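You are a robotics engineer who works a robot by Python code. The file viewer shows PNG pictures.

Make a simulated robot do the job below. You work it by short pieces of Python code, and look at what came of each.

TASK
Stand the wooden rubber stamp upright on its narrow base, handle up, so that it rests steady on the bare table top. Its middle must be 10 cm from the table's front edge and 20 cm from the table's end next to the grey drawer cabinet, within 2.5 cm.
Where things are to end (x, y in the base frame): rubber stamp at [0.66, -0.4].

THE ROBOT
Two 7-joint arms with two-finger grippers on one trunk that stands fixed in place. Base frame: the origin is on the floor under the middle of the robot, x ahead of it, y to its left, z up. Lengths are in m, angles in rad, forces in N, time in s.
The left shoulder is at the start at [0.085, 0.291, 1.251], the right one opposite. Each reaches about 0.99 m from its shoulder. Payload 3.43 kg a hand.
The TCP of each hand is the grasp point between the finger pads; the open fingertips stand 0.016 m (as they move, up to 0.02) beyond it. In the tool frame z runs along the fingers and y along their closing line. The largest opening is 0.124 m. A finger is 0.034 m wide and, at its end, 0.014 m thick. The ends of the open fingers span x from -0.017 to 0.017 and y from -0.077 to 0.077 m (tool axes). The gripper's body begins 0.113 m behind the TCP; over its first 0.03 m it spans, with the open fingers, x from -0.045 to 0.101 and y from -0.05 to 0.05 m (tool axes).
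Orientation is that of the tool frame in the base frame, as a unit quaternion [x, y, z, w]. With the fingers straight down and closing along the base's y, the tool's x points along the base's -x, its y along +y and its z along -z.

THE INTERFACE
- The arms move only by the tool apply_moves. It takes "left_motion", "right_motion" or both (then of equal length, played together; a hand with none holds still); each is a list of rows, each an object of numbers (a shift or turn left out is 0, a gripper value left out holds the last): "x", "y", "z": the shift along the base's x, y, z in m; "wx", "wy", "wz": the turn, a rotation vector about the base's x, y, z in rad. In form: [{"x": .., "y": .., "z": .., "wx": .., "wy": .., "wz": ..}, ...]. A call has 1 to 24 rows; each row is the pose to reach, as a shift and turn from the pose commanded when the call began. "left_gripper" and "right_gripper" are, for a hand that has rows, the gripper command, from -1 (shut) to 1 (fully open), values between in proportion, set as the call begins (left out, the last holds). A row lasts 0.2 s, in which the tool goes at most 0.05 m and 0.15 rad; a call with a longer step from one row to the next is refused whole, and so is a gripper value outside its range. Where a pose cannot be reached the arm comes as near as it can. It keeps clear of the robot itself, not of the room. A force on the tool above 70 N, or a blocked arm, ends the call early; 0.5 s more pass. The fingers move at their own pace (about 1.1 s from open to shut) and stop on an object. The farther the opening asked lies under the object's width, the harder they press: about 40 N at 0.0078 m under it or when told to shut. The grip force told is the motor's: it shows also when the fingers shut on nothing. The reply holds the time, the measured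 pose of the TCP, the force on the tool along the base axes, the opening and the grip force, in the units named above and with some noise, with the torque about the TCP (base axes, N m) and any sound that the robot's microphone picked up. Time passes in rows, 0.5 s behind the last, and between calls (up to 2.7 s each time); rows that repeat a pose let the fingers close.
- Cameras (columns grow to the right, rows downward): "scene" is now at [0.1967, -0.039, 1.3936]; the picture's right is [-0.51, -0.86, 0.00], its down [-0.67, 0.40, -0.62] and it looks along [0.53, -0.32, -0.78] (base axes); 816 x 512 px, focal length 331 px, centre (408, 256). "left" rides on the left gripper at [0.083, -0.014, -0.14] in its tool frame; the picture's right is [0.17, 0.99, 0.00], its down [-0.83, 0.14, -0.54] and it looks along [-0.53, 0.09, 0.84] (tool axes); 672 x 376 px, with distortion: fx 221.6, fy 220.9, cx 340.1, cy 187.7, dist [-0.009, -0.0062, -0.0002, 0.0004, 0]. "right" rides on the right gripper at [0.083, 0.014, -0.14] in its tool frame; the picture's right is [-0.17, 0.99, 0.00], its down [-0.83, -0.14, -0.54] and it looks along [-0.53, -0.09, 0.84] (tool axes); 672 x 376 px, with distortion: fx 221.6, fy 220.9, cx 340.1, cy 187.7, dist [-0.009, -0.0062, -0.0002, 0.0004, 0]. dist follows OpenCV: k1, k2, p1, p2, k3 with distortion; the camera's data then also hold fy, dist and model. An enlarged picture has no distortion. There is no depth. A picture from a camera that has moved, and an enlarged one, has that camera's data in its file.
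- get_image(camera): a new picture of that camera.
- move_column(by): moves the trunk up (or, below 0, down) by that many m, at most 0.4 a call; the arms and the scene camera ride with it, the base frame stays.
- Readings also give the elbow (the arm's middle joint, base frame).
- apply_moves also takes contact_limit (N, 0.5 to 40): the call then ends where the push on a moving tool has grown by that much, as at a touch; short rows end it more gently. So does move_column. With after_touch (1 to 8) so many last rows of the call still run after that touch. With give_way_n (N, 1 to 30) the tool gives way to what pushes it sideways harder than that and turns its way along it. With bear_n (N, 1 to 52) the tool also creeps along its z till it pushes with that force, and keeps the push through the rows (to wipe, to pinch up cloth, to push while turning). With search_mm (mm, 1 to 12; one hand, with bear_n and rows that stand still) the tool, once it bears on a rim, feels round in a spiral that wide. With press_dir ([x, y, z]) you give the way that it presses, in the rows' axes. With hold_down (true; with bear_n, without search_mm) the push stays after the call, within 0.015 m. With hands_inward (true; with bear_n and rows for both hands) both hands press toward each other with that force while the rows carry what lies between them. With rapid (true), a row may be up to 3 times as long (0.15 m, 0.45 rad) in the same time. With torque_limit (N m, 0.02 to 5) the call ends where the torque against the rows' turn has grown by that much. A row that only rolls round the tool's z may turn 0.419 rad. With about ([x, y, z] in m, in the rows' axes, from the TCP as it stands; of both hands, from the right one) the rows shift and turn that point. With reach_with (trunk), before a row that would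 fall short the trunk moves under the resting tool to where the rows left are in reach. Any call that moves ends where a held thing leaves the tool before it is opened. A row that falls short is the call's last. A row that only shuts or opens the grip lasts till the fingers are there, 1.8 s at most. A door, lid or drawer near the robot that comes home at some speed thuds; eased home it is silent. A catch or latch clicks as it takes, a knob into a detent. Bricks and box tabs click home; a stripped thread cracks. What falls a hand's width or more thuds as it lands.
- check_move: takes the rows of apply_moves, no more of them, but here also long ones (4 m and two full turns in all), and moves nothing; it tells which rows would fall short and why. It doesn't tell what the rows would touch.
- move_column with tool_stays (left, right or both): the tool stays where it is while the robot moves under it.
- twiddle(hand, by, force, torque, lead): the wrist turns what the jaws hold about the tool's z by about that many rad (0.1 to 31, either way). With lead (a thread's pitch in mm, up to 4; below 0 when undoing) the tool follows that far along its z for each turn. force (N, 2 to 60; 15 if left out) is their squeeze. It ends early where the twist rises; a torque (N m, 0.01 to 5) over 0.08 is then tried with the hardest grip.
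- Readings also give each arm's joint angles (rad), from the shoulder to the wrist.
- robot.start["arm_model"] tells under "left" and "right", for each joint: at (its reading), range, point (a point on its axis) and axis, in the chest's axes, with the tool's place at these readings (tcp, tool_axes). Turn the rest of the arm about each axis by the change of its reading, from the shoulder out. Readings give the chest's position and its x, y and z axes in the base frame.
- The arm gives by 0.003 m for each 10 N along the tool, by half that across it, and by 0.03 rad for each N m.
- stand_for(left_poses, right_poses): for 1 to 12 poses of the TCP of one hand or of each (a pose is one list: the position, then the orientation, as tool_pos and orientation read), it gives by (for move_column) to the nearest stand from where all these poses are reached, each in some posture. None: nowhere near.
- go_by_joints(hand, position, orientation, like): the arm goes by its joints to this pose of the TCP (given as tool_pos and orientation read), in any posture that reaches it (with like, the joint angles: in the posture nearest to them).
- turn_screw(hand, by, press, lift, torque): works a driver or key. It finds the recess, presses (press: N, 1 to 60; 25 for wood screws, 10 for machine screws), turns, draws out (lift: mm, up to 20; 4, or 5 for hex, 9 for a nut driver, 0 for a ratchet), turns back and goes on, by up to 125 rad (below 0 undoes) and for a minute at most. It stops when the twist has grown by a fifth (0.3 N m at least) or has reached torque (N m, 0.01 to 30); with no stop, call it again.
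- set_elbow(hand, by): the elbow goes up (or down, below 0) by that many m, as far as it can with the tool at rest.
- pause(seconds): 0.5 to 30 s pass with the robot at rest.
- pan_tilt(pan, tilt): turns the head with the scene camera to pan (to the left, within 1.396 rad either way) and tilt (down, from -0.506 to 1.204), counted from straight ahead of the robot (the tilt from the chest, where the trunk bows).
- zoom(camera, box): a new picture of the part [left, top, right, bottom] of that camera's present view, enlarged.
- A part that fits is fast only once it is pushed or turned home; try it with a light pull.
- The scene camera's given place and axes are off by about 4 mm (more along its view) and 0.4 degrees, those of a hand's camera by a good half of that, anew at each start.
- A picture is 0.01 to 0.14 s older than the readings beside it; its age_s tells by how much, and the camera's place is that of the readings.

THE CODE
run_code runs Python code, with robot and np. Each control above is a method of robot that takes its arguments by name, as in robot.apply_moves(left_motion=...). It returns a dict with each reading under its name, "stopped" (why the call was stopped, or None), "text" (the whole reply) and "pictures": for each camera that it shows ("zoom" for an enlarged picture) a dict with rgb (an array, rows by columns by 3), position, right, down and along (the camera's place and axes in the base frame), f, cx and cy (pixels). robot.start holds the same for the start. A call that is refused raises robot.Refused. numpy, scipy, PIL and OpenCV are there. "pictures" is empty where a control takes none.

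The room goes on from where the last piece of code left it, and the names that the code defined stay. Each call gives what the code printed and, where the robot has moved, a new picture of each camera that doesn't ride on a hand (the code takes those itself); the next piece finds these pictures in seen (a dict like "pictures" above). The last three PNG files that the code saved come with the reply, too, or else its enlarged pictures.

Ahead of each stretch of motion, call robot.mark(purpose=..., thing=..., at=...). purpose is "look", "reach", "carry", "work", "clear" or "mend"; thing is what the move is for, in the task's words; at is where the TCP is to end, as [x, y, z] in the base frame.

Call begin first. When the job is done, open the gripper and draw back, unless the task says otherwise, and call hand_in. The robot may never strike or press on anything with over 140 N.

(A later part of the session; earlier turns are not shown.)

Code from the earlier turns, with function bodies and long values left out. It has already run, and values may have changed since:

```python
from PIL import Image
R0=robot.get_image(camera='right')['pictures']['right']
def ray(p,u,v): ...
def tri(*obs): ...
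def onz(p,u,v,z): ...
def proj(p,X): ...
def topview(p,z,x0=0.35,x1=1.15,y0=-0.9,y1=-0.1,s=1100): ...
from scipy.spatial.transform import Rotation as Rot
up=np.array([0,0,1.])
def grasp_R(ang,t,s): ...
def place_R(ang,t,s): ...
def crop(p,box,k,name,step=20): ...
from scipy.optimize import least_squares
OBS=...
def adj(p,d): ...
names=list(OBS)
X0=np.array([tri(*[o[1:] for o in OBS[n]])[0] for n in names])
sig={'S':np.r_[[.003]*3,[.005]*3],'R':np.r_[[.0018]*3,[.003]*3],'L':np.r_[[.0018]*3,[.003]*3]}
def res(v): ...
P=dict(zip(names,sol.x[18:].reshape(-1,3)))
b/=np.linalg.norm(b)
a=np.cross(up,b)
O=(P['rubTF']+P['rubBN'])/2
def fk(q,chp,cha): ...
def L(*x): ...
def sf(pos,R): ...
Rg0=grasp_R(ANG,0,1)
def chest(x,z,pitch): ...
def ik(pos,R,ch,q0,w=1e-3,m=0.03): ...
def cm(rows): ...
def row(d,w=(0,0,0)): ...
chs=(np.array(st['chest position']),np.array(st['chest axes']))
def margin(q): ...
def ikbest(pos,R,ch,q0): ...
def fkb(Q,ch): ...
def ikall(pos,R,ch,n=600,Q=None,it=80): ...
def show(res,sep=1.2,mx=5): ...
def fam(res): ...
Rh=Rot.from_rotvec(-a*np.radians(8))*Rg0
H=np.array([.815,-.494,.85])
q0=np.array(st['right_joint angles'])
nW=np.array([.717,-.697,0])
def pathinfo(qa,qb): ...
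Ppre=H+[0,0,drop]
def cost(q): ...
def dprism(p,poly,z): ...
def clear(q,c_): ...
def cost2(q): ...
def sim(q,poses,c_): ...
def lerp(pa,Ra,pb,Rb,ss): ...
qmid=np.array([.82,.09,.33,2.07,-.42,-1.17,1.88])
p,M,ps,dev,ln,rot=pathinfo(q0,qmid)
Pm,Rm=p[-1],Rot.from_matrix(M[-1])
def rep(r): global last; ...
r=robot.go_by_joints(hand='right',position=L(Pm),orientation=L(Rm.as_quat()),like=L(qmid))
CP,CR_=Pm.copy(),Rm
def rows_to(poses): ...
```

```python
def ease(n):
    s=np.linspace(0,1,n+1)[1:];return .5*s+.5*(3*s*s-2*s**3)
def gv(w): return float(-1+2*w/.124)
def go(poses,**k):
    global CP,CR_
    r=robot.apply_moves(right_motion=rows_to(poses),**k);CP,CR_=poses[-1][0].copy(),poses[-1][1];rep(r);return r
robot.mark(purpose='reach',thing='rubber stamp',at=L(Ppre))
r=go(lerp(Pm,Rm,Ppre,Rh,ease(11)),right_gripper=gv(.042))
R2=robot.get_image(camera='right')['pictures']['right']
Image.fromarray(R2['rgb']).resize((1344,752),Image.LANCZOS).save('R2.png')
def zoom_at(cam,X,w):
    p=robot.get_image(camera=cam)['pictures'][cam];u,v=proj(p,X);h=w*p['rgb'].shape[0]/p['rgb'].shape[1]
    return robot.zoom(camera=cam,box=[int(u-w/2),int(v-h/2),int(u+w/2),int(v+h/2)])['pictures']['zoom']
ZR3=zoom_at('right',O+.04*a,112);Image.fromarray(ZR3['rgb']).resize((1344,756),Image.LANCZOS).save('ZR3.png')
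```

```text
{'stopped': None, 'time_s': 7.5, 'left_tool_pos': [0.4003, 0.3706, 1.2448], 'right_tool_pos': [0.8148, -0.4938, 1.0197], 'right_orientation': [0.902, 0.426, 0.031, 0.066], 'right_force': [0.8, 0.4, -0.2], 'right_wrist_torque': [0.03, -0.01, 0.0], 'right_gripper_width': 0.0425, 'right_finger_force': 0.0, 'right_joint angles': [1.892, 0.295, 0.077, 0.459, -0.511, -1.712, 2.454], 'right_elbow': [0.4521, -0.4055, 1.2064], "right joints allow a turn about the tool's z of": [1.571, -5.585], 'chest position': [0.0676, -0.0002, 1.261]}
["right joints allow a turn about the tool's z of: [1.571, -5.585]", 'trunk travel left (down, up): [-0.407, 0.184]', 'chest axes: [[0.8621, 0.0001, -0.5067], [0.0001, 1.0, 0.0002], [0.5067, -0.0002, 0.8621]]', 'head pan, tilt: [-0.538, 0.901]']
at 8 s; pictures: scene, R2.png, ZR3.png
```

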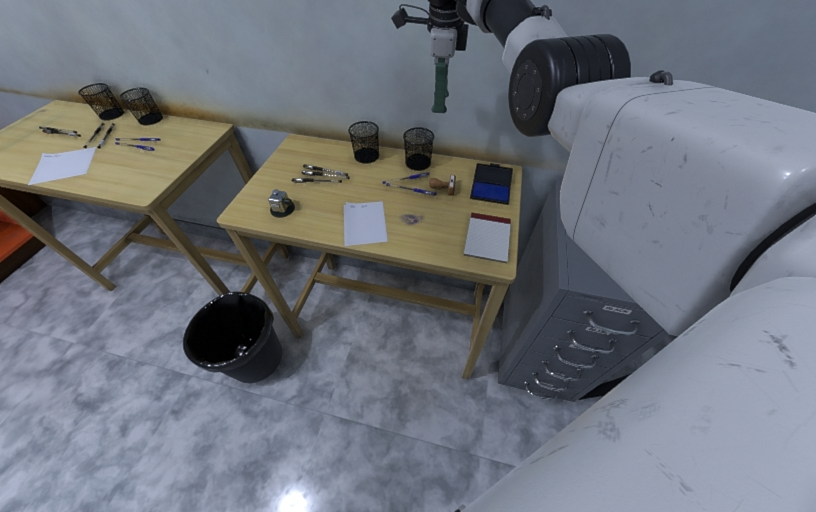

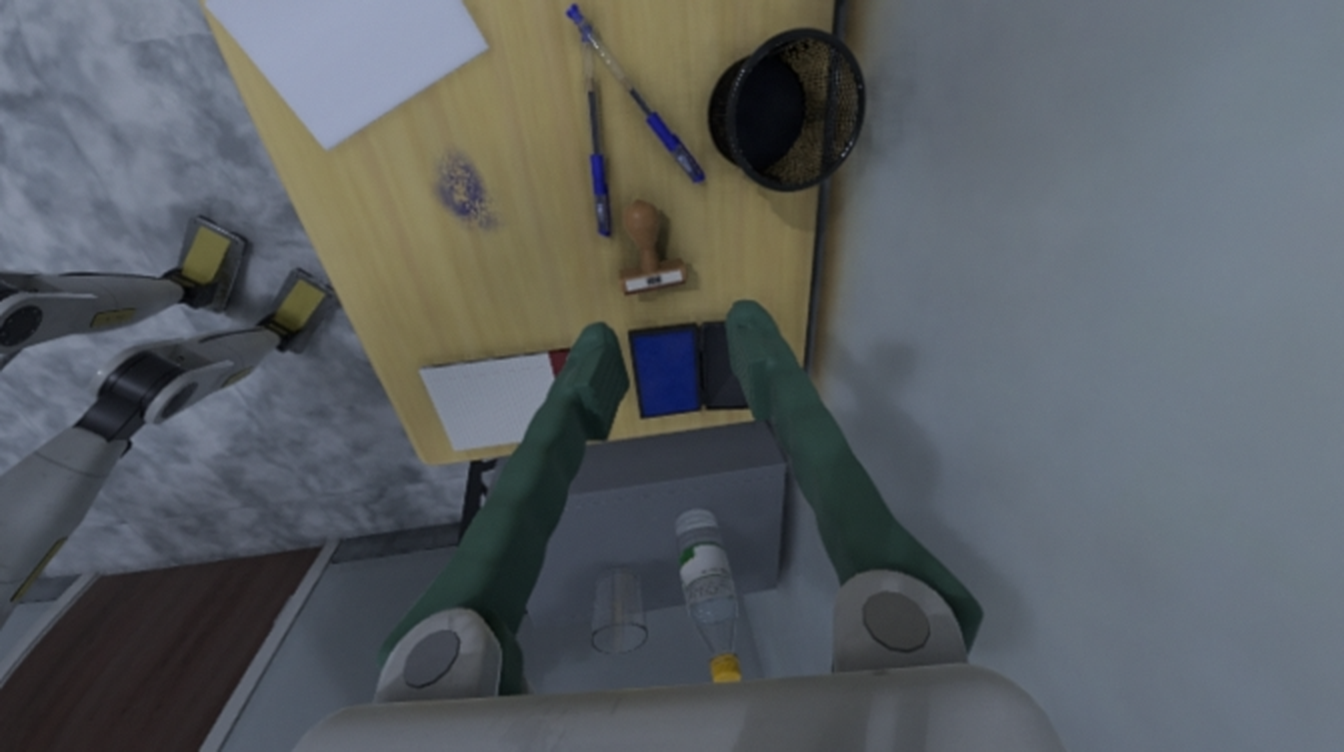

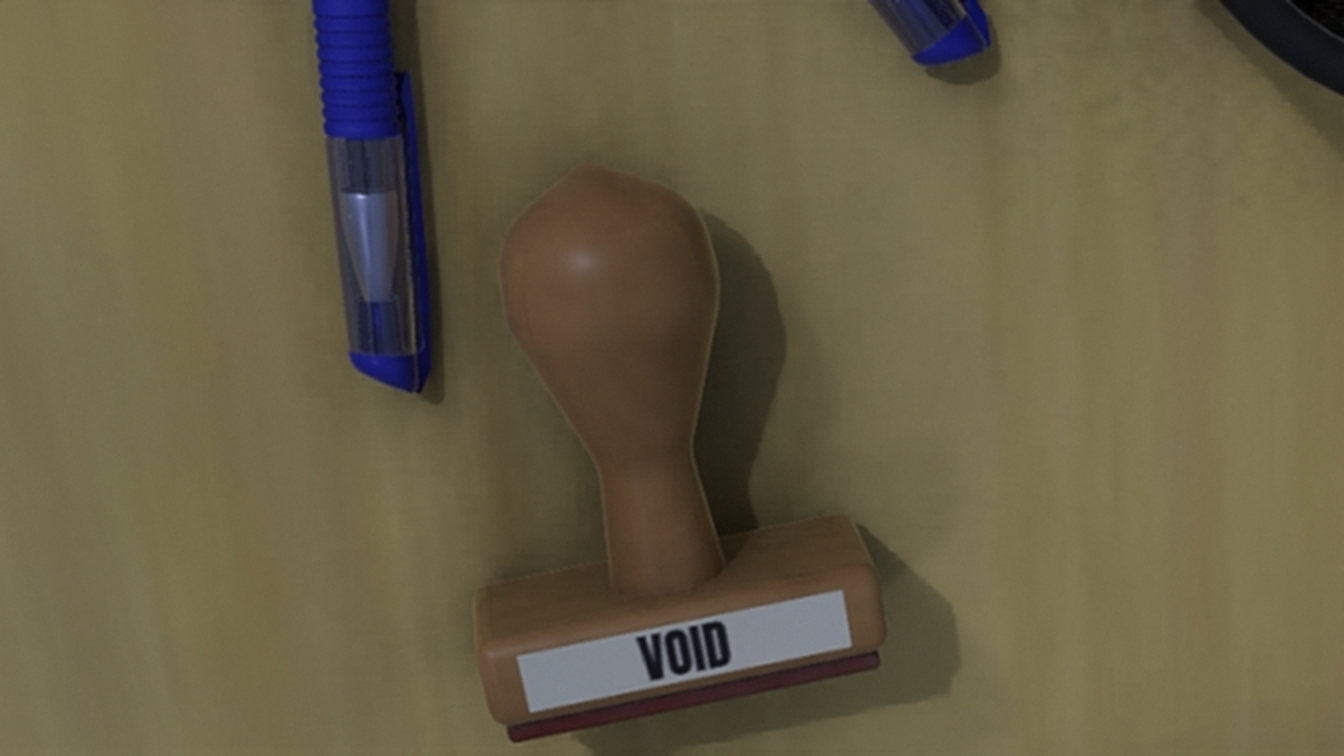

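```python
print('feet',onz(R2,105,130,0),onz(R2,148,155,0))
o3=dict(lNH=(516,656),lNR=(529,713),lFH=(843,589),lFR=(853,646),rubTN=(511,742),rubTF=(879,665),tip=(593,165),knob=(609,275))
for n,uv in o3.items():
    X=onz(ZR3,uv[0]/2,uv[1]/2,P[n][2]);print(n,X,(X-P[n])@a,(X-P[n])@b)
for n,uv in dict(penL=(340,270),penR=(414,270),clip=(429,270),pentip=(418,393),pen2=(915,62)).items():
    X=onz(ZR3,uv[0]/2,uv[1]/2,.7535);print(n,(X-O)@a,(X-O)@b)
for n,uv in dict(kL=(500,280),kR=(718,265)).items():
    X=onz(ZR3,uv[0]/2,uv[1]/2,.7635);print(n,(X-O)@a,(X-O)@b)
```

```text
feet [0.0146 0.0985 0.    ] [ 0.0014 -0.0938  0.    ]
lNH [ 0.7665 -0.5155  0.7785] -0.004446671253667423 -0.008063621020229056
lNR [ 0.7606 -0.5225  0.7784] -0.0044410394363281185 -0.007945297861593504
lFH [ 0.8047 -0.5473  0.7786] -0.004530368395835013 -0.008297500521030999
lFR [ 0.799  -0.5543  0.7786] -0.004548572144395874 -0.008019891407300491
rubTN [ 0.7545 -0.5239  0.7755] -0.004159261174419361 -0.008237560168361833
rubTF [ 0.7987 -0.5604  0.7758] -0.004092725737768015 -0.007731966857720852
tip [ 0.8263 -0.4841  0.7634] -0.005675268868032243 -0.007195618513504212
knob [ 0.816  -0.4952  0.763 ] -0.00425269186987351 -0.008730013254522134
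penL 0.06314215347840214 -0.04530919093309389
penR 0.06110397401714077 -0.03485359926611765
clip 0.06068894622257885 -0.032724561449349904
pentip 0.04383835942526003 -0.03859052020894247
pen2 0.07540915009657384 0.042345046420882375
kL 0.059395461668423834 -0.02277789433452445
kR 0.055421332812039835 0.00843451888099175
at 8 s; pictures: none, as the robot has not moved
```

```python
st3=last
robot.mark(purpose='reach',thing='rubber stamp',at=L(H))
r=robot.move_column(by=-0.17);rep(r);st4=r
R4=robot.get_image(camera='right')['pictures']['right']
ZR4=zoom_at('right',O+.04*a-.006*b,150);Image.fromarray(ZR4['rgb']).resize((1344,756),Image.LANCZOS).save('ZR4.png')
ZR4f=robot.zoom(camera='right',box=[250,135,430,236])['pictures']['zoom'];Image.fromarray(ZR4f['rgb']).resize((1344,756),Image.LANCZOS).save('ZR4f.png')
ZS4=zoom_at('scene',O+.04*a+[0,0,.04],130);Image.fromarray(ZS4['rgb']).resize((1632,1024),Image.LANCZOS).save('ZS4.png')
```

```text
{'stopped': None, 'time_s': 10.2, 'left_tool_pos': [0.3993, 0.3705, 1.0757], 'right_tool_pos': [0.815, -0.4941, 0.8519], 'right_orientation': [0.902, 0.427, 0.029, 0.062], 'right_force': [-1.0, 0.3, 0.2], 'right_wrist_torque': [0.0, 0.0, -0.02], 'right_gripper_width': 0.0425, 'right_finger_force': 0.0, 'right_joint angles': [1.824, 0.274, -0.028, 0.864, 0.223, -1.911, 1.82], 'right_elbow': [0.4699, -0.392, 0.9676], 'chest position': [0.1003, -0.0006, 1.0997]}
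['trunk travel left (down, up): [-0.237, 0.354]', 'chest axes: [[0.7819, 0.0001, -0.6233], [0.0, 1.0, 0.0001], [0.6233, 0.0, 0.7819]]', 'head pan, tilt: [-0.538, 0.901]']
at 10 s; pictures: scene, ZR4.png, ZR4f.png, ZS4.png
```

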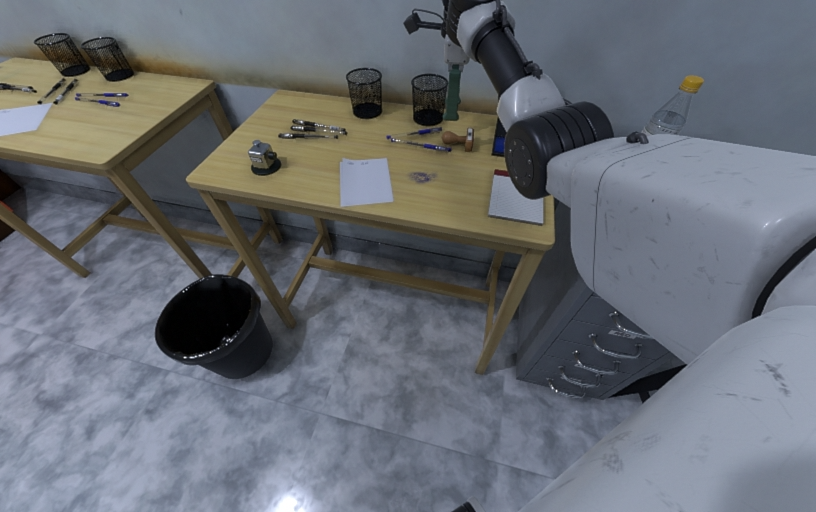

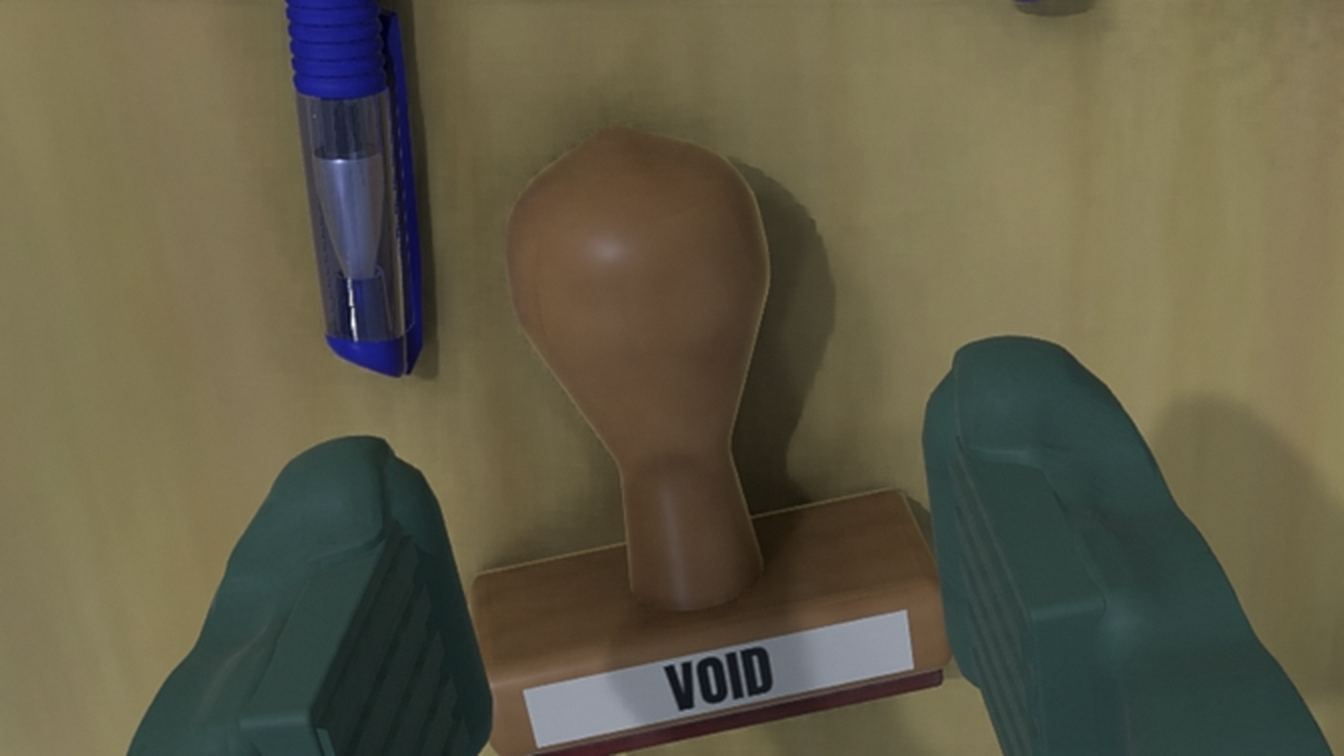

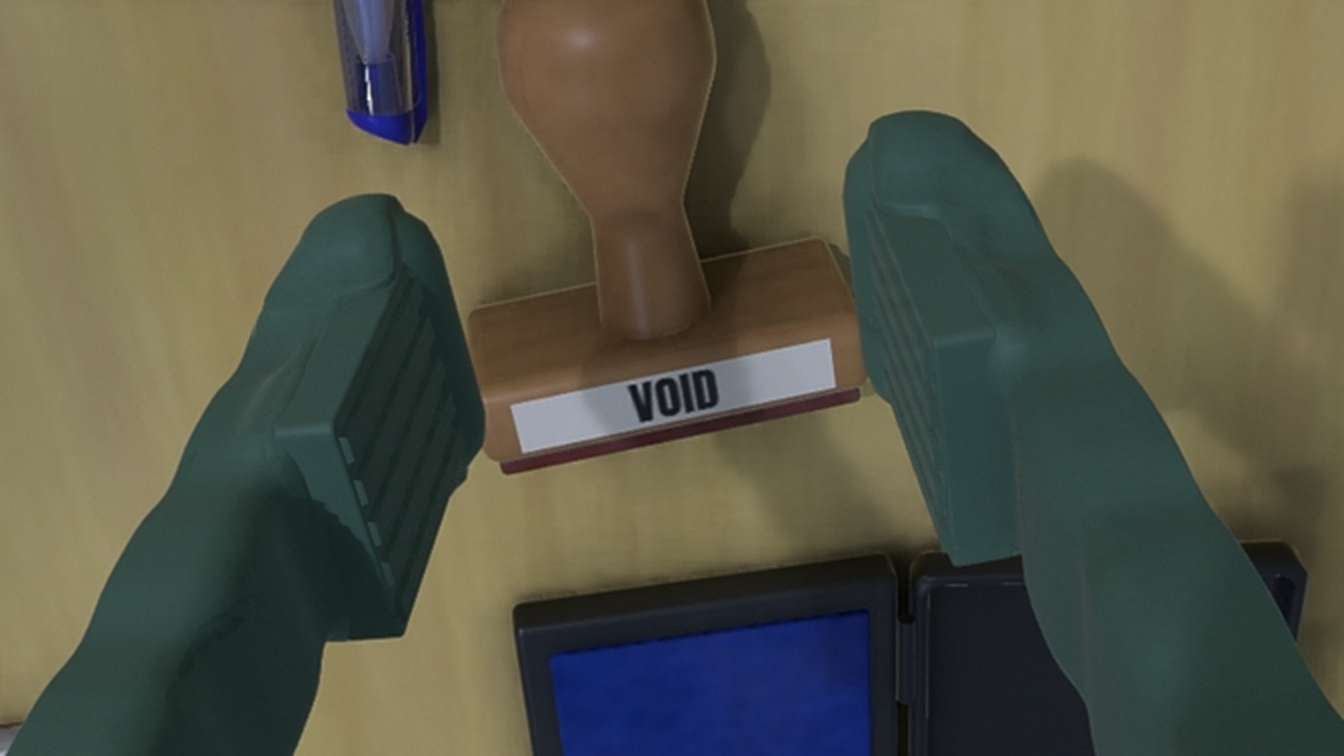

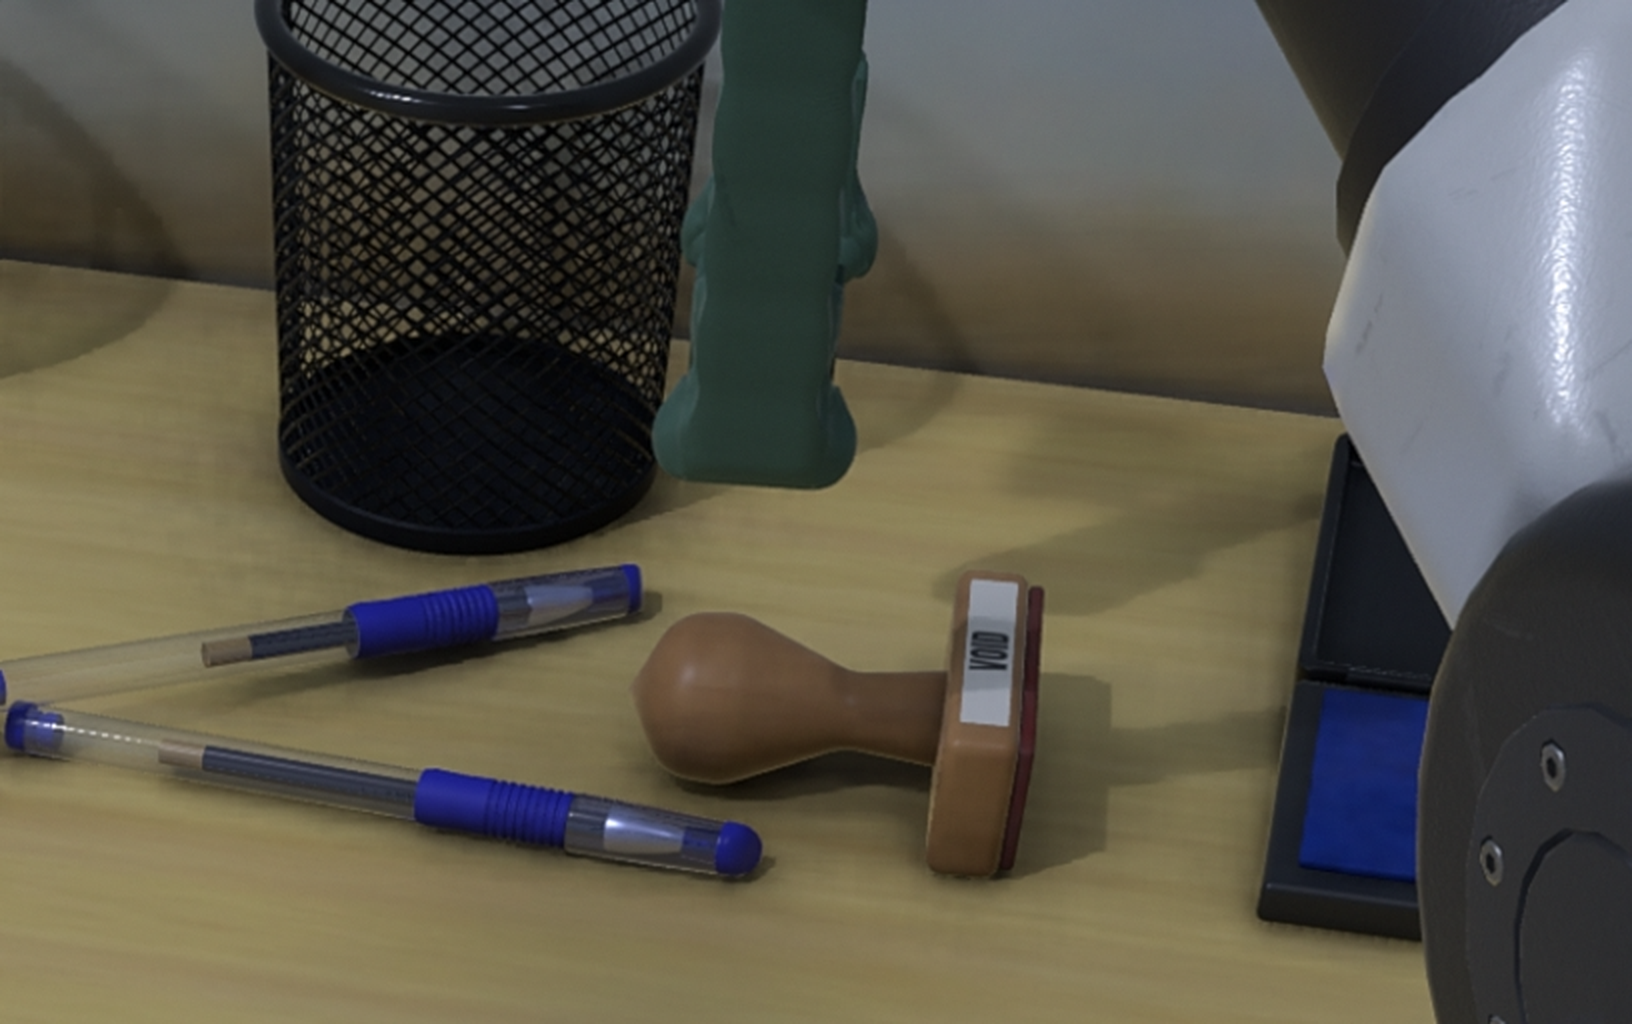

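```python
def sc(p,k):
    q=dict(p);q['f']=p['f']*k;q['cx']=p['cx']*k;q['cy']=p['cy']*k;return q
def adjc(p,d):
    C=np.c_[p['right'],p['down'],p['along']];return adj(p,np.r_[C@d[:3],C@d[3:6]])
A3,A4,A4f,B4=sc(ZR3,2),sc(ZR4,2),sc(ZR4f,2),sc(ZS4,2)
OB={k:list(v) for k,v in OBS.items()}
for n,uv in o3.items():OB[n].append(('R',A3,*uv))
for n,uv in dict(lNH=(523,689),lNR=(537,748),lFH=(906,610),lFR=(914,669),tip=(613,128),knob=(637,256)).items():OB[n].append(('R',A4,*uv))
for n,uv in dict(rubTN=(503,474),rubTF=(860,399)).items():OB[n].append(('R',A4f,*uv))
for n,uv in dict(lNH=(960,722),lNR=(1009,726),lFH=(972,579),lFR=(1020,582),tip=(631,692),knob=(718,698),rubTF=(1044,588),rubBN=(1013,868),pen1=(736,849)).items():OB[n].append(('S',B4,*uv))
T4=np.array(st4['right_tool_pos'])
# tool axes from the camera's axes (more digits than the quaternion)
C0=np.c_[R0['right'],R0['down'],R0['along']]
Rt4=Rot.from_quat(st4['right_orientation'])
def tw(x):return T4+Rt4.apply(x)
def res2(v):
    Dd={'S':v[:6],'R':v[6:12],'L':v[12:18]};fx,fy,fz,ty,tz=v[18:23];X=v[23:].reshape(-1,3);r=[Dd[k]/sig[k] for k in Dd]
    c=adjc(A4f,Dd['R'])
    for x,uv in(((fx,-fy,fz),(330,426)),((fx,fy,fz),(936,342)),((-fx,-fy,fz),(402,636)),((-fx,fy,fz),(953,564))):r.append((proj(c,tw(x))-uv)/4)
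    c=adjc(B4,Dd['S'])
    for x,uv in(((0,-ty,tz),(755,440)),((0,ty,tz),(779,237))):r.append((proj(c,tw(x))-uv)/5)
    r.append([(ty-.028)/.002,(tz-.0125)/.0015])
    for n,x in zip(names,X):
        for c,p,u,w in OB[n]:
            s=1.5 if p['f']<1500 else 5
            r.append((proj(adjc(p,Dd[c]),x)-[u,w])/s)
    return np.concatenate(r)
print(Rt4.apply([0,1,0])@b)
sol=least_squares(res2,np.r_[np.zeros(18),.012,.019,-.015,.028,.0125,X0.ravel()],loss='soft_l1',x_scale=.001)
DC={'S':sol.x[:6],'R':sol.x[6:12],'L':sol.x[12:18]};P2=dict(zip(names,sol.x[23:].reshape(-1,3)))
print(DC,sol.x[18:23],np.abs(sol.fun).max(),sol.fun.std());print(sol.fun[18:32])
b=(P2['lFH']+P2['lFR']-P2['lNH']-P2['lNR']+P2['rubTF']-P2['rubTN']);print(b/np.linalg.norm(b));b[2]=0;b/=np.linalg.norm(b);a=np.cross(up,b)
O=(P2['rubTF']+P2['rubBN'])/2
print('a',a,np.degrees(np.arctan2(a[1],a[0])),'O',O)
def loc(X):return np.array([(X-O)@a,(X-O)@b,(X-O)[2]])
for n in names: print(n,P2[n],loc(P2[n]))
c4=adjc(A4,DC['R'])
for n,uv in dict(kL=(507,255),kR=(769,255)).items():print(n,loc(onz(c4,*uv,O[2])),loc(onz(A4,*uv,O[2])))
for n,uv in dict(penL=(315,250),penR=(400,250),clip=(422,250),pentip=(405,376)).items():print(n,loc(onz(c4,*uv,O[2]-.01)))
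```

```text
0.9906237770141361
{'S': array([-0.0011, -0.0001,  0.0021,  0.001 , -0.0041,  0.0049]), 'R': array([ 0.0033, -0.002 , -0.0027,  0.0026, -0.0022, -0.0009]), 'L': array([-0.0002, -0.0004,  0.0003,  0.0018,  0.0003,  0.0006])} [ 0.012   0.0261 -0.0212  0.0289  0.0122] 3.4671610567530253 0.4714644798586863
[ 0.3802  0.2079 -0.3906 -0.2234 -0.1039  0.0151  0.7485  0.0183 -0.0176
 -0.0915  0.1753  0.2436  0.459  -0.1978]
[ 0.7694 -0.6388  0.0024]
a [ 0.6388  0.7694 -0.    ] 50.30013082733179 O [ 0.781  -0.5409  0.7648]
padFR [ 0.4948 -0.4904  0.7583] [-0.1439 -0.2525 -0.0065]
padFL [ 0.5695 -0.4177  0.754 ] [-0.0403 -0.2414 -0.0108]
padBL [ 0.6728 -0.5203  0.7564] [-0.0533 -0.0965 -0.0084]
padBR [ 0.5976 -0.5933  0.7581] [-0.1575 -0.1076 -0.0067]
paperFR [ 0.7042 -0.2764  0.7516] [ 0.1545 -0.2281 -0.0132]
lNH [ 0.7712 -0.5145  0.78  ] [ 0.0141 -0.0244  0.0152]
lNR [ 0.7653 -0.5214  0.7799] [ 0.005  -0.0246  0.0151]
lFH [ 0.8092 -0.5461  0.7802] [0.014  0.025  0.0154]
lFR [ 0.8035 -0.553   0.7802] [0.0051 0.025  0.0153]
rubTN [ 0.7592 -0.5229  0.7772] [-0.0002 -0.0283  0.0124]
rubTF [ 0.8031 -0.5594  0.7772] [-0.0002  0.0288  0.0124]
rubBN [ 0.759  -0.5224  0.7524] [ 0.0002 -0.0288 -0.0124]
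tip [ 0.8309 -0.4822  0.7648] [ 0.077   0.0009 -0.    ]
knob [ 0.8204 -0.4945  0.7649] [0.0608 0.0007 0.0001]
pen1 [ 0.7884 -0.4781  0.7554] [ 0.053  -0.0345 -0.0094]
pen1tip [ 0.7848 -0.4813  0.7568] [ 0.0483 -0.0351 -0.008 ]
kL [ 0.0642 -0.0146  0.    ] [ 0.0614 -0.0176  0.    ]
kR [0.0577 0.0162 0.    ] [0.0549 0.013  0.    ]
penL [ 0.0661 -0.0375 -0.01  ]
penR [ 0.064  -0.0275 -0.01  ]
clip [ 0.0635 -0.0249 -0.01  ]
pentip [ 0.0479 -0.0309 -0.01  ]
at 10 s; pictures: none, as the robot has not moved
```

```python
def tool_onx(c,uv,x):
    o,d=ray(c,*uv);o=Rt4.inv().apply(o-T4);d=Rt4.inv().apply(d);return o+d*(x-o[0])/d[0]
cf=adjc(A4f,DC['R'])
for uv in((330,426),(936,342),(399,270),(872,200),(275,431),(997,335)):print(uv,tool_onx(cf,uv,.012))
for uv in((402,636),(953,564),(466,478),(890,402)):print(uv,tool_onx(cf,uv,-.012))
Zp=robot.zoom(camera='right',box=[255,155,365,225])['pictures']['zoom']
Cp=crop(Zp,(100,0,450,378),3,'pad.png')
Zq=robot.zoom(camera='right',box=[170,140,510,360])['pictures']['zoom']
Cq=crop(Zq,(0,0,672,378),2,'fing.png')
```

```text
(330, 426) [ 0.012  -0.0262 -0.0211]
(936, 342) [ 0.012   0.0262 -0.0214]
(399, 270) [ 0.012  -0.0242  0.0069]
(872, 200) [0.012  0.0237 0.0067]
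(275, 431) [ 0.012  -0.0313 -0.0206]
(997, 335) [ 0.012   0.0312 -0.0217]
(402, 636) [-0.012  -0.026  -0.0212]
(953, 564) [-0.012   0.0258 -0.0211]
(466, 478) [-0.012  -0.0226  0.0037]
(890, 402) [-0.012   0.0231  0.007 ]
at 10 s; pictures: pad.png, fing.png
```

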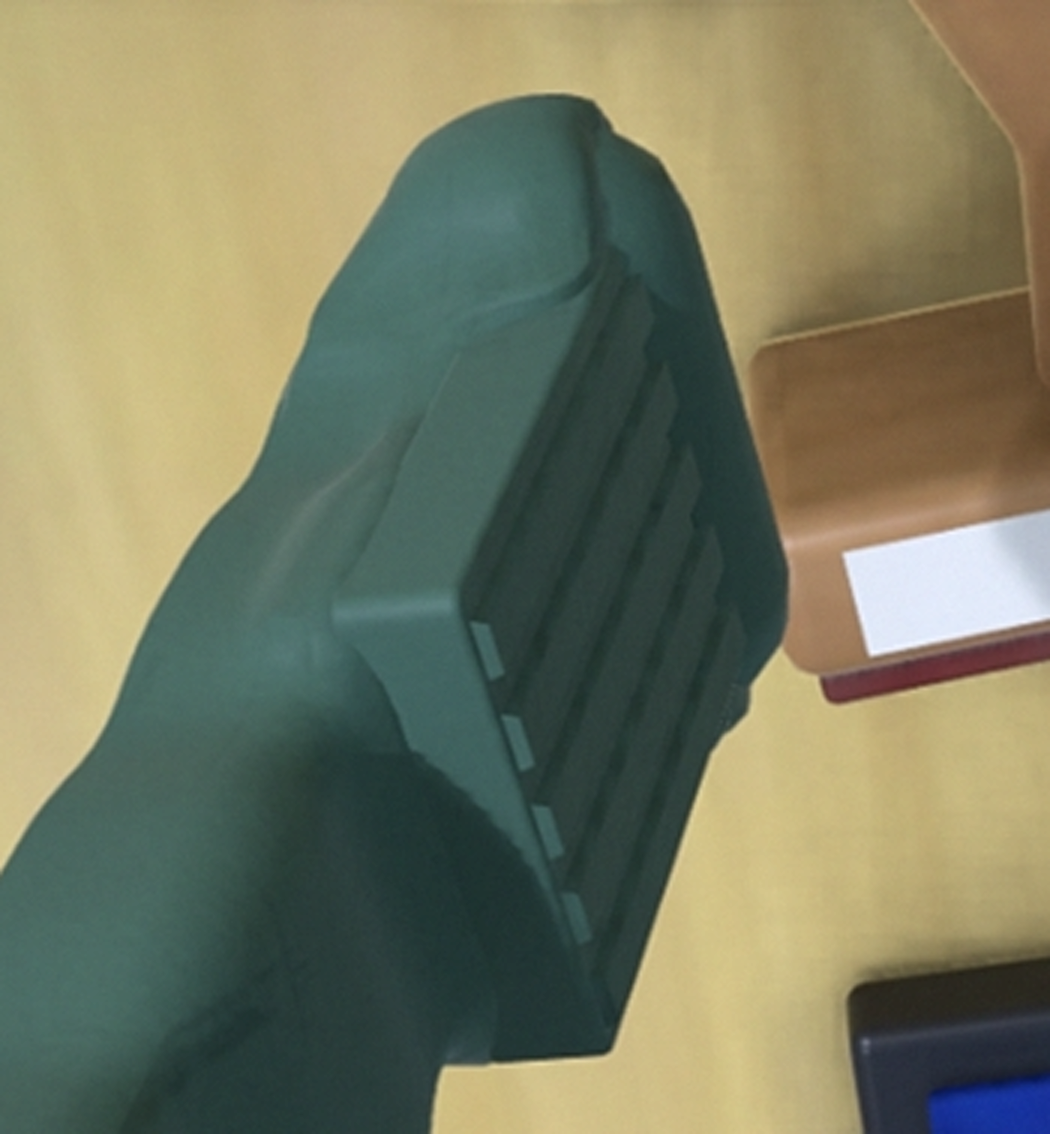

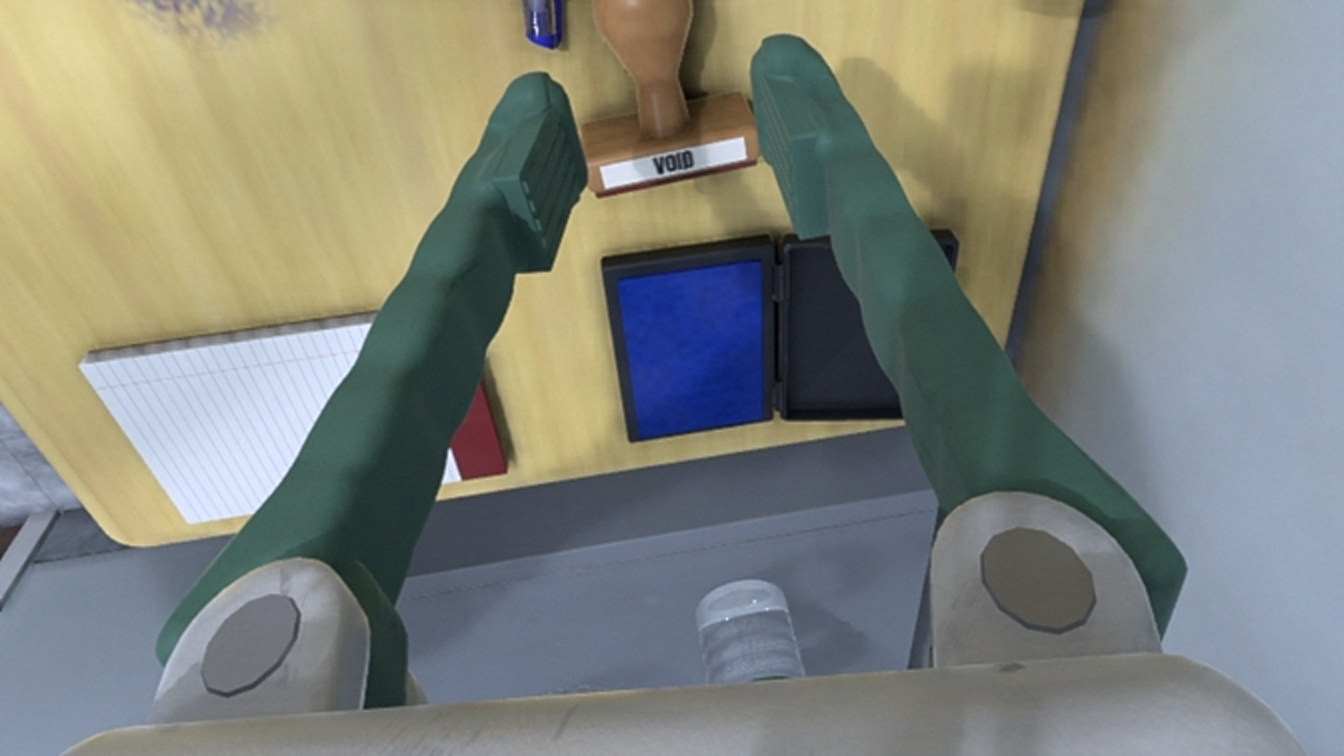

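```python
ANG=np.arctan2(a[1],a[0]);Rg0=grasp_R(ANG,0,1)
G=O+.060*a+.0015*b;G[2]=.7755
CP,CR_=T4.copy(),Rt4
G1=G+[0,0,.02]
poses=lerp(CP,CR_,G1,Rg0,ease(5))
t=cm(rows_to(poses+[(G,Rg0)]));print(t)
if t.startswith('every'):
    robot.mark(purpose='reach',thing='rubber stamp',at=L(G1))
    r=go(poses,right_gripper=gv(.036));st5=r
    Z5=robot.zoom(camera='right',box=[255,125,425,255])['pictures']['zoom'];A5=crop(Z5,(100,0,572,378),3,'a5.png')
    ZS5=zoom_at('scene',G,100);B5=crop(ZS5,(0,0,816,512),2,'b5.png')
    print(G1,(Rot.from_quat(r['right_orientation'])*Rg0.inv()).as_rotvec())
    print(proj(adjc(A5,DC['R']),P2['knob']),proj(adjc(A5,DC['R']),P2['tip']))
```

```text
every row is in reach
{'stopped': None, 'time_s': 11.8, 'left_tool_pos': [0.3995, 0.3704, 1.0751], 'right_tool_pos': [0.8196, -0.495, 0.7926], 'right_orientation': [0.906, 0.423, 0.001, 0.002], 'right_force': [-0.3, -0.1, -0.2], 'right_wrist_torque': [-0.02, 0.0, -0.02], 'right_gripper_width': 0.0363, 'right_finger_force': 0.1, 'right_joint angles': [1.951, 0.258, 0.042, 0.452, 0.185, -1.74, 1.826], 'right_elbow': [0.4804, -0.3897, 1.0104], "right joints allow a turn about the tool's z of": [1.396, -5.411], 'chest position': [0.1005, -0.0011, 1.0998]}
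["right joints allow a turn about the tool's z of: [1.396, -5.411]", 'trunk travel left (down, up): [-0.237, 0.354]', 'chest axes: [[0.7816, 0.0, -0.6238], [0.0, 1.0, 0.0], [0.6238, 0.0, 0.7816]]', 'head pan, tilt: [-0.538, 0.901]']
[ 0.8205 -0.4957  0.7955] [-0.0028 -0.0035 -0.0043]
[687.023  361.8957] [658.7685 209.3518]
at 12 s; pictures: scene, a5.png, b5.png
```

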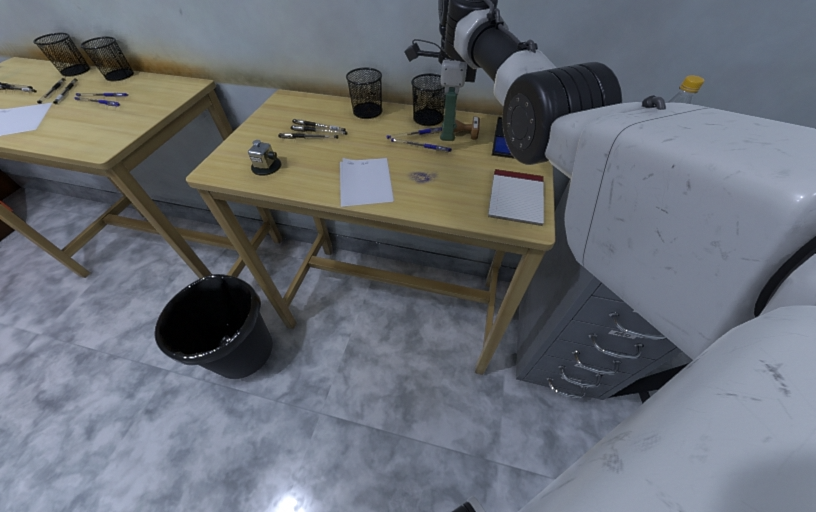

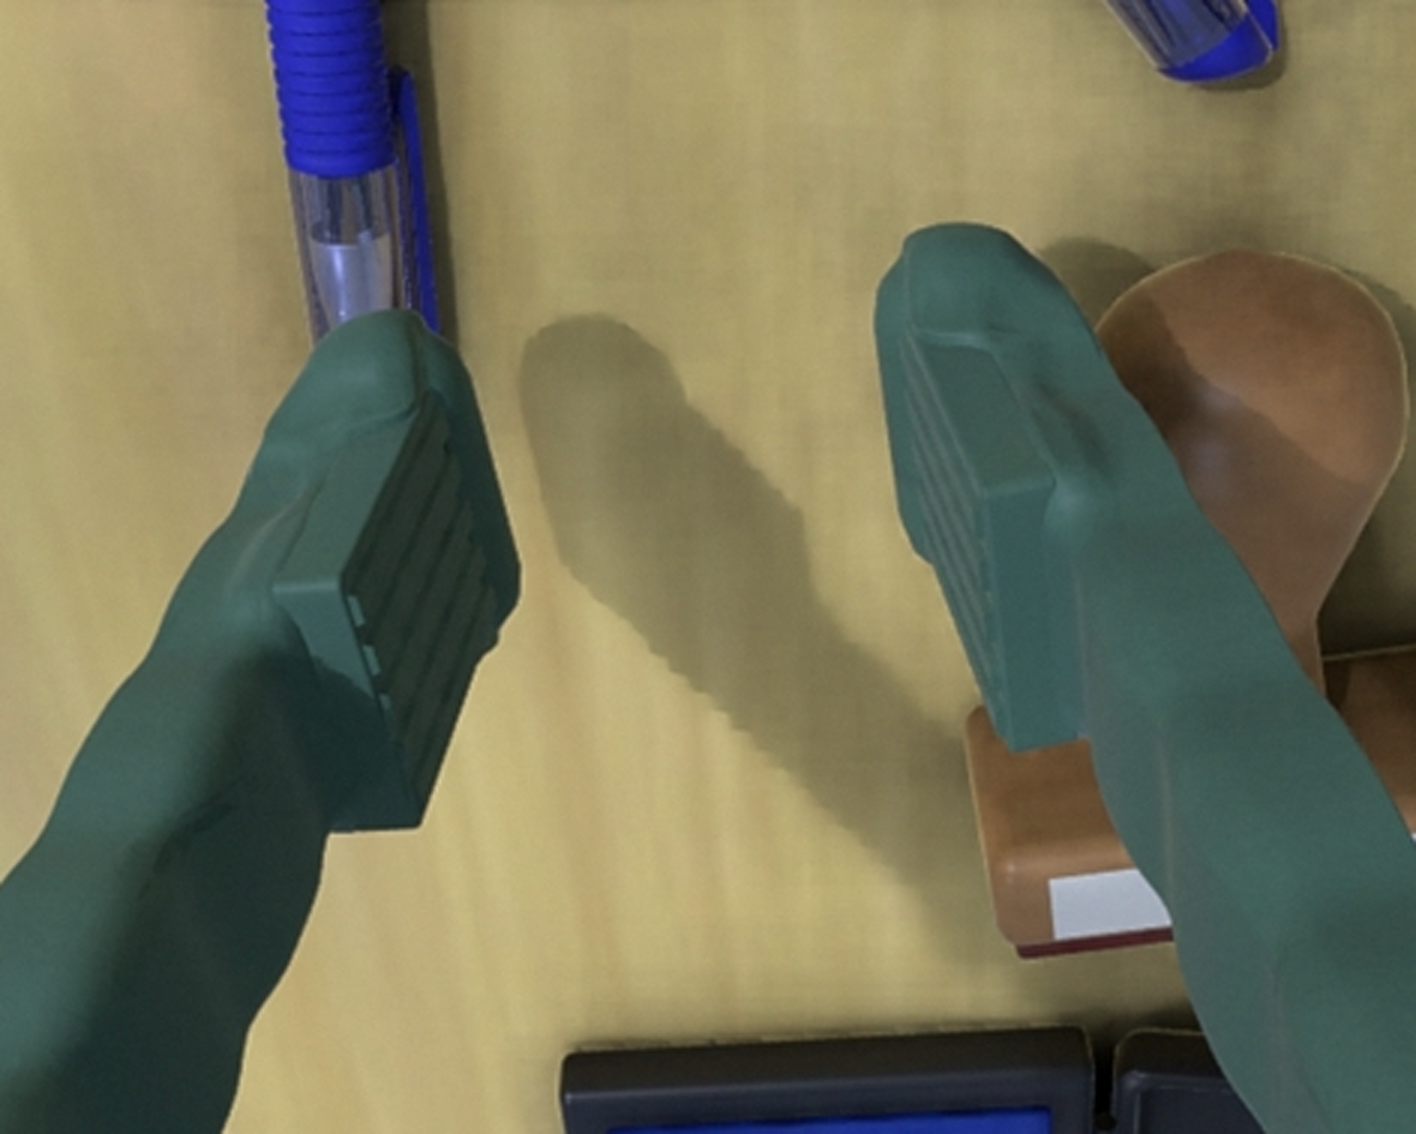

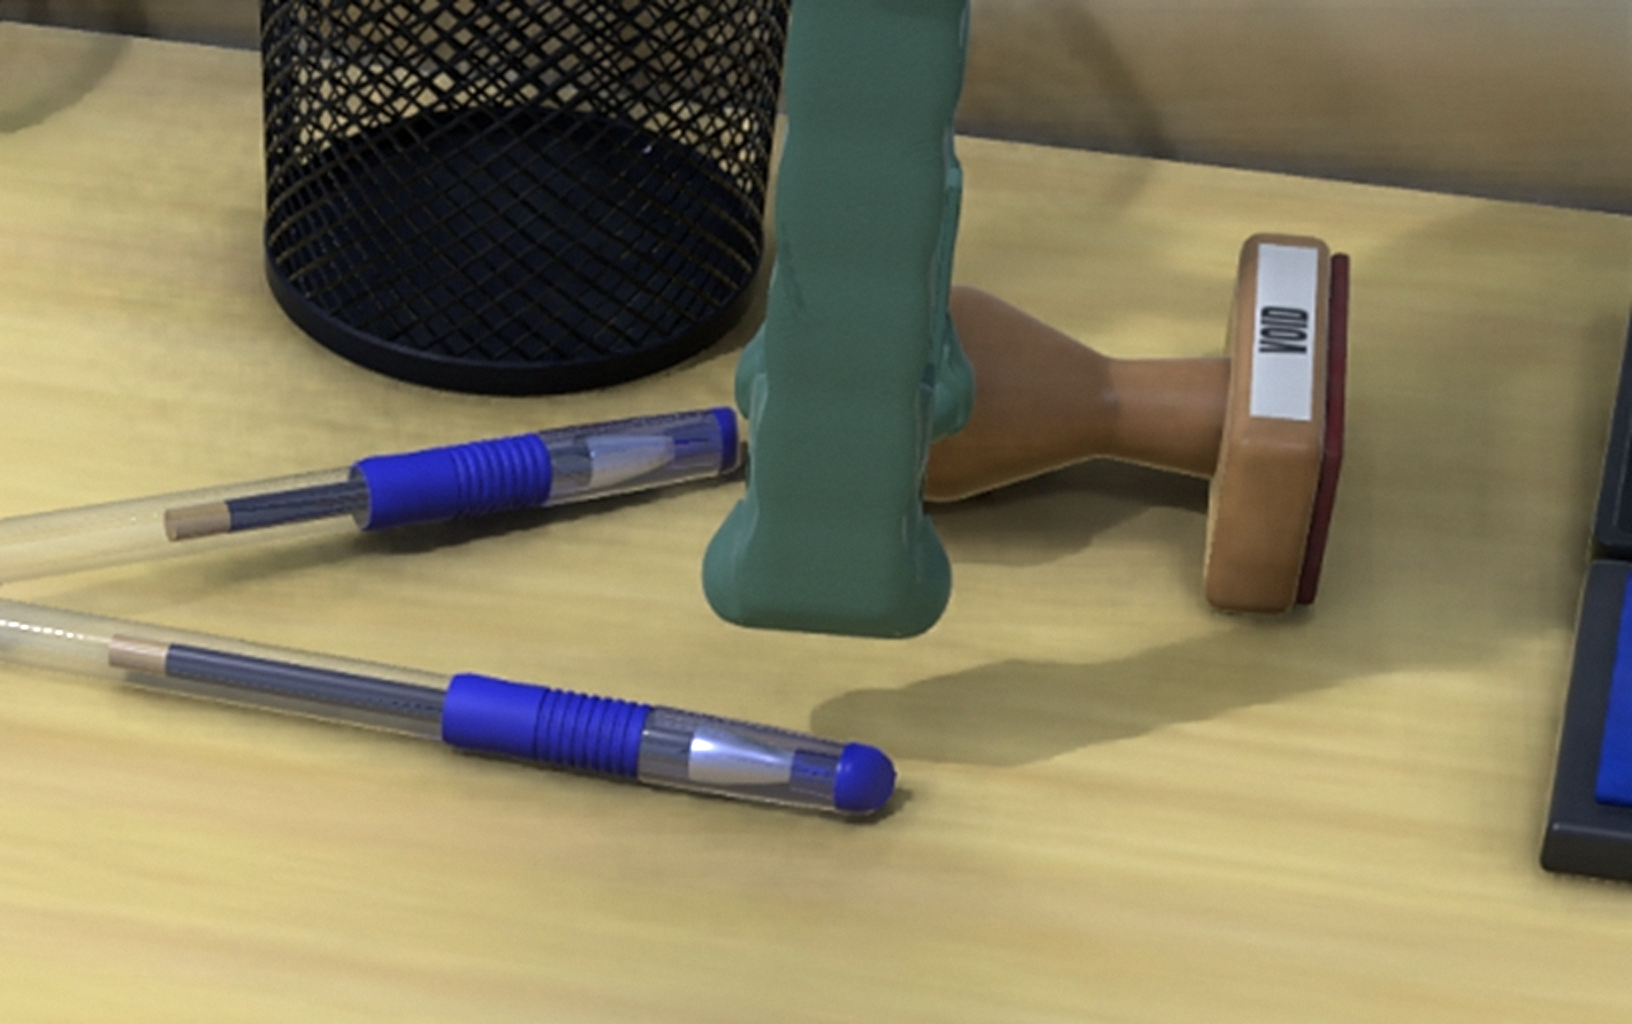

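```python
cS=adjc(B5,DC['S']);cR=adjc(A5,DC['R'])
N={}
for n,uv in dict(lNH=(1250,415),lNR=(1311,421),lFH=(1259,244),lFR=(1317,249),rubTF=(1349,256),rubBN=(1311,603)).items():
    N[n]=onz(cS,*uv,P2[n][2]);print(n,N[n],loc(N[n])-loc(P2[n]))
for n,uv in dict(lNH=(1049,879),lNR=(1056,939),rubTN=(1020,959),knob=(1252,398),tip=(1243,248)).items():
    X=onz(cR,*uv,P2[n][2]);print('hand',n,X,loc(X)-loc(P2[n]))
for n,uv in dict(p2a=(1160,70),p2b=(1215,82),p2c=(1278,50),p2d=(1110,0)).items():print(n,loc(onz(cR,*uv,.7555)))
print('pen1',loc(onz(cS,863,778,.7554)))
print('cup',loc(np.array([.942,-.517,.845])))
R5=robot.get_image(camera='right')['pictures']['right'];Image.fromarray(R5['rgb']).resize((1344,752),Image.LANCZOS).save('R5.png')
Z5b=robot.zoom(camera='right',box=[340,100,500,260])['pictures']['zoom'];A5b=crop(Z5b,(100,0,572,378),3,'a5b.png')
```

```text
lNH [ 0.8058 -0.559   0.78  ] [-0.0122  0.055   0.    ]
lNR [ 0.7998 -0.5659  0.7799] [-0.0123  0.055   0.    ]
lFH [ 0.8439 -0.5904  0.7802] [-0.012   0.0549  0.    ]
lFR [ 0.838  -0.5972  0.7802] [-0.012   0.0548  0.    ]
rubTF [ 0.8378 -0.604   0.7772] [-0.0121  0.0552  0.    ]
rubBN [ 0.7938 -0.5666  0.7524] [-0.0118  0.055   0.    ]
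hand lNH [ 0.8043 -0.5592  0.78  ] [-0.0132  0.054   0.    ]
hand lNR [ 0.7987 -0.5661  0.7799] [-0.0131  0.0543  0.    ]
hand rubTN [ 0.7924 -0.5675  0.7772] [-0.0131  0.054   0.    ]
hand knob [ 0.854  -0.54    0.7649] [-0.0135  0.0549  0.    ]
hand tip [ 0.8641 -0.527   0.7648] [-0.0133  0.0542  0.    ]
p2a [ 0.0791  0.0497 -0.0093]
p2b [ 0.077   0.0549 -0.0093]
p2c [ 0.0792  0.0608 -0.0093]
p2d [ 0.0867  0.0454 -0.0093]
pen1 [ 0.0528 -0.0342 -0.0094]
cup [0.1212 0.1086 0.0802]
at 12 s; pictures: R5.png, a5b.png
```

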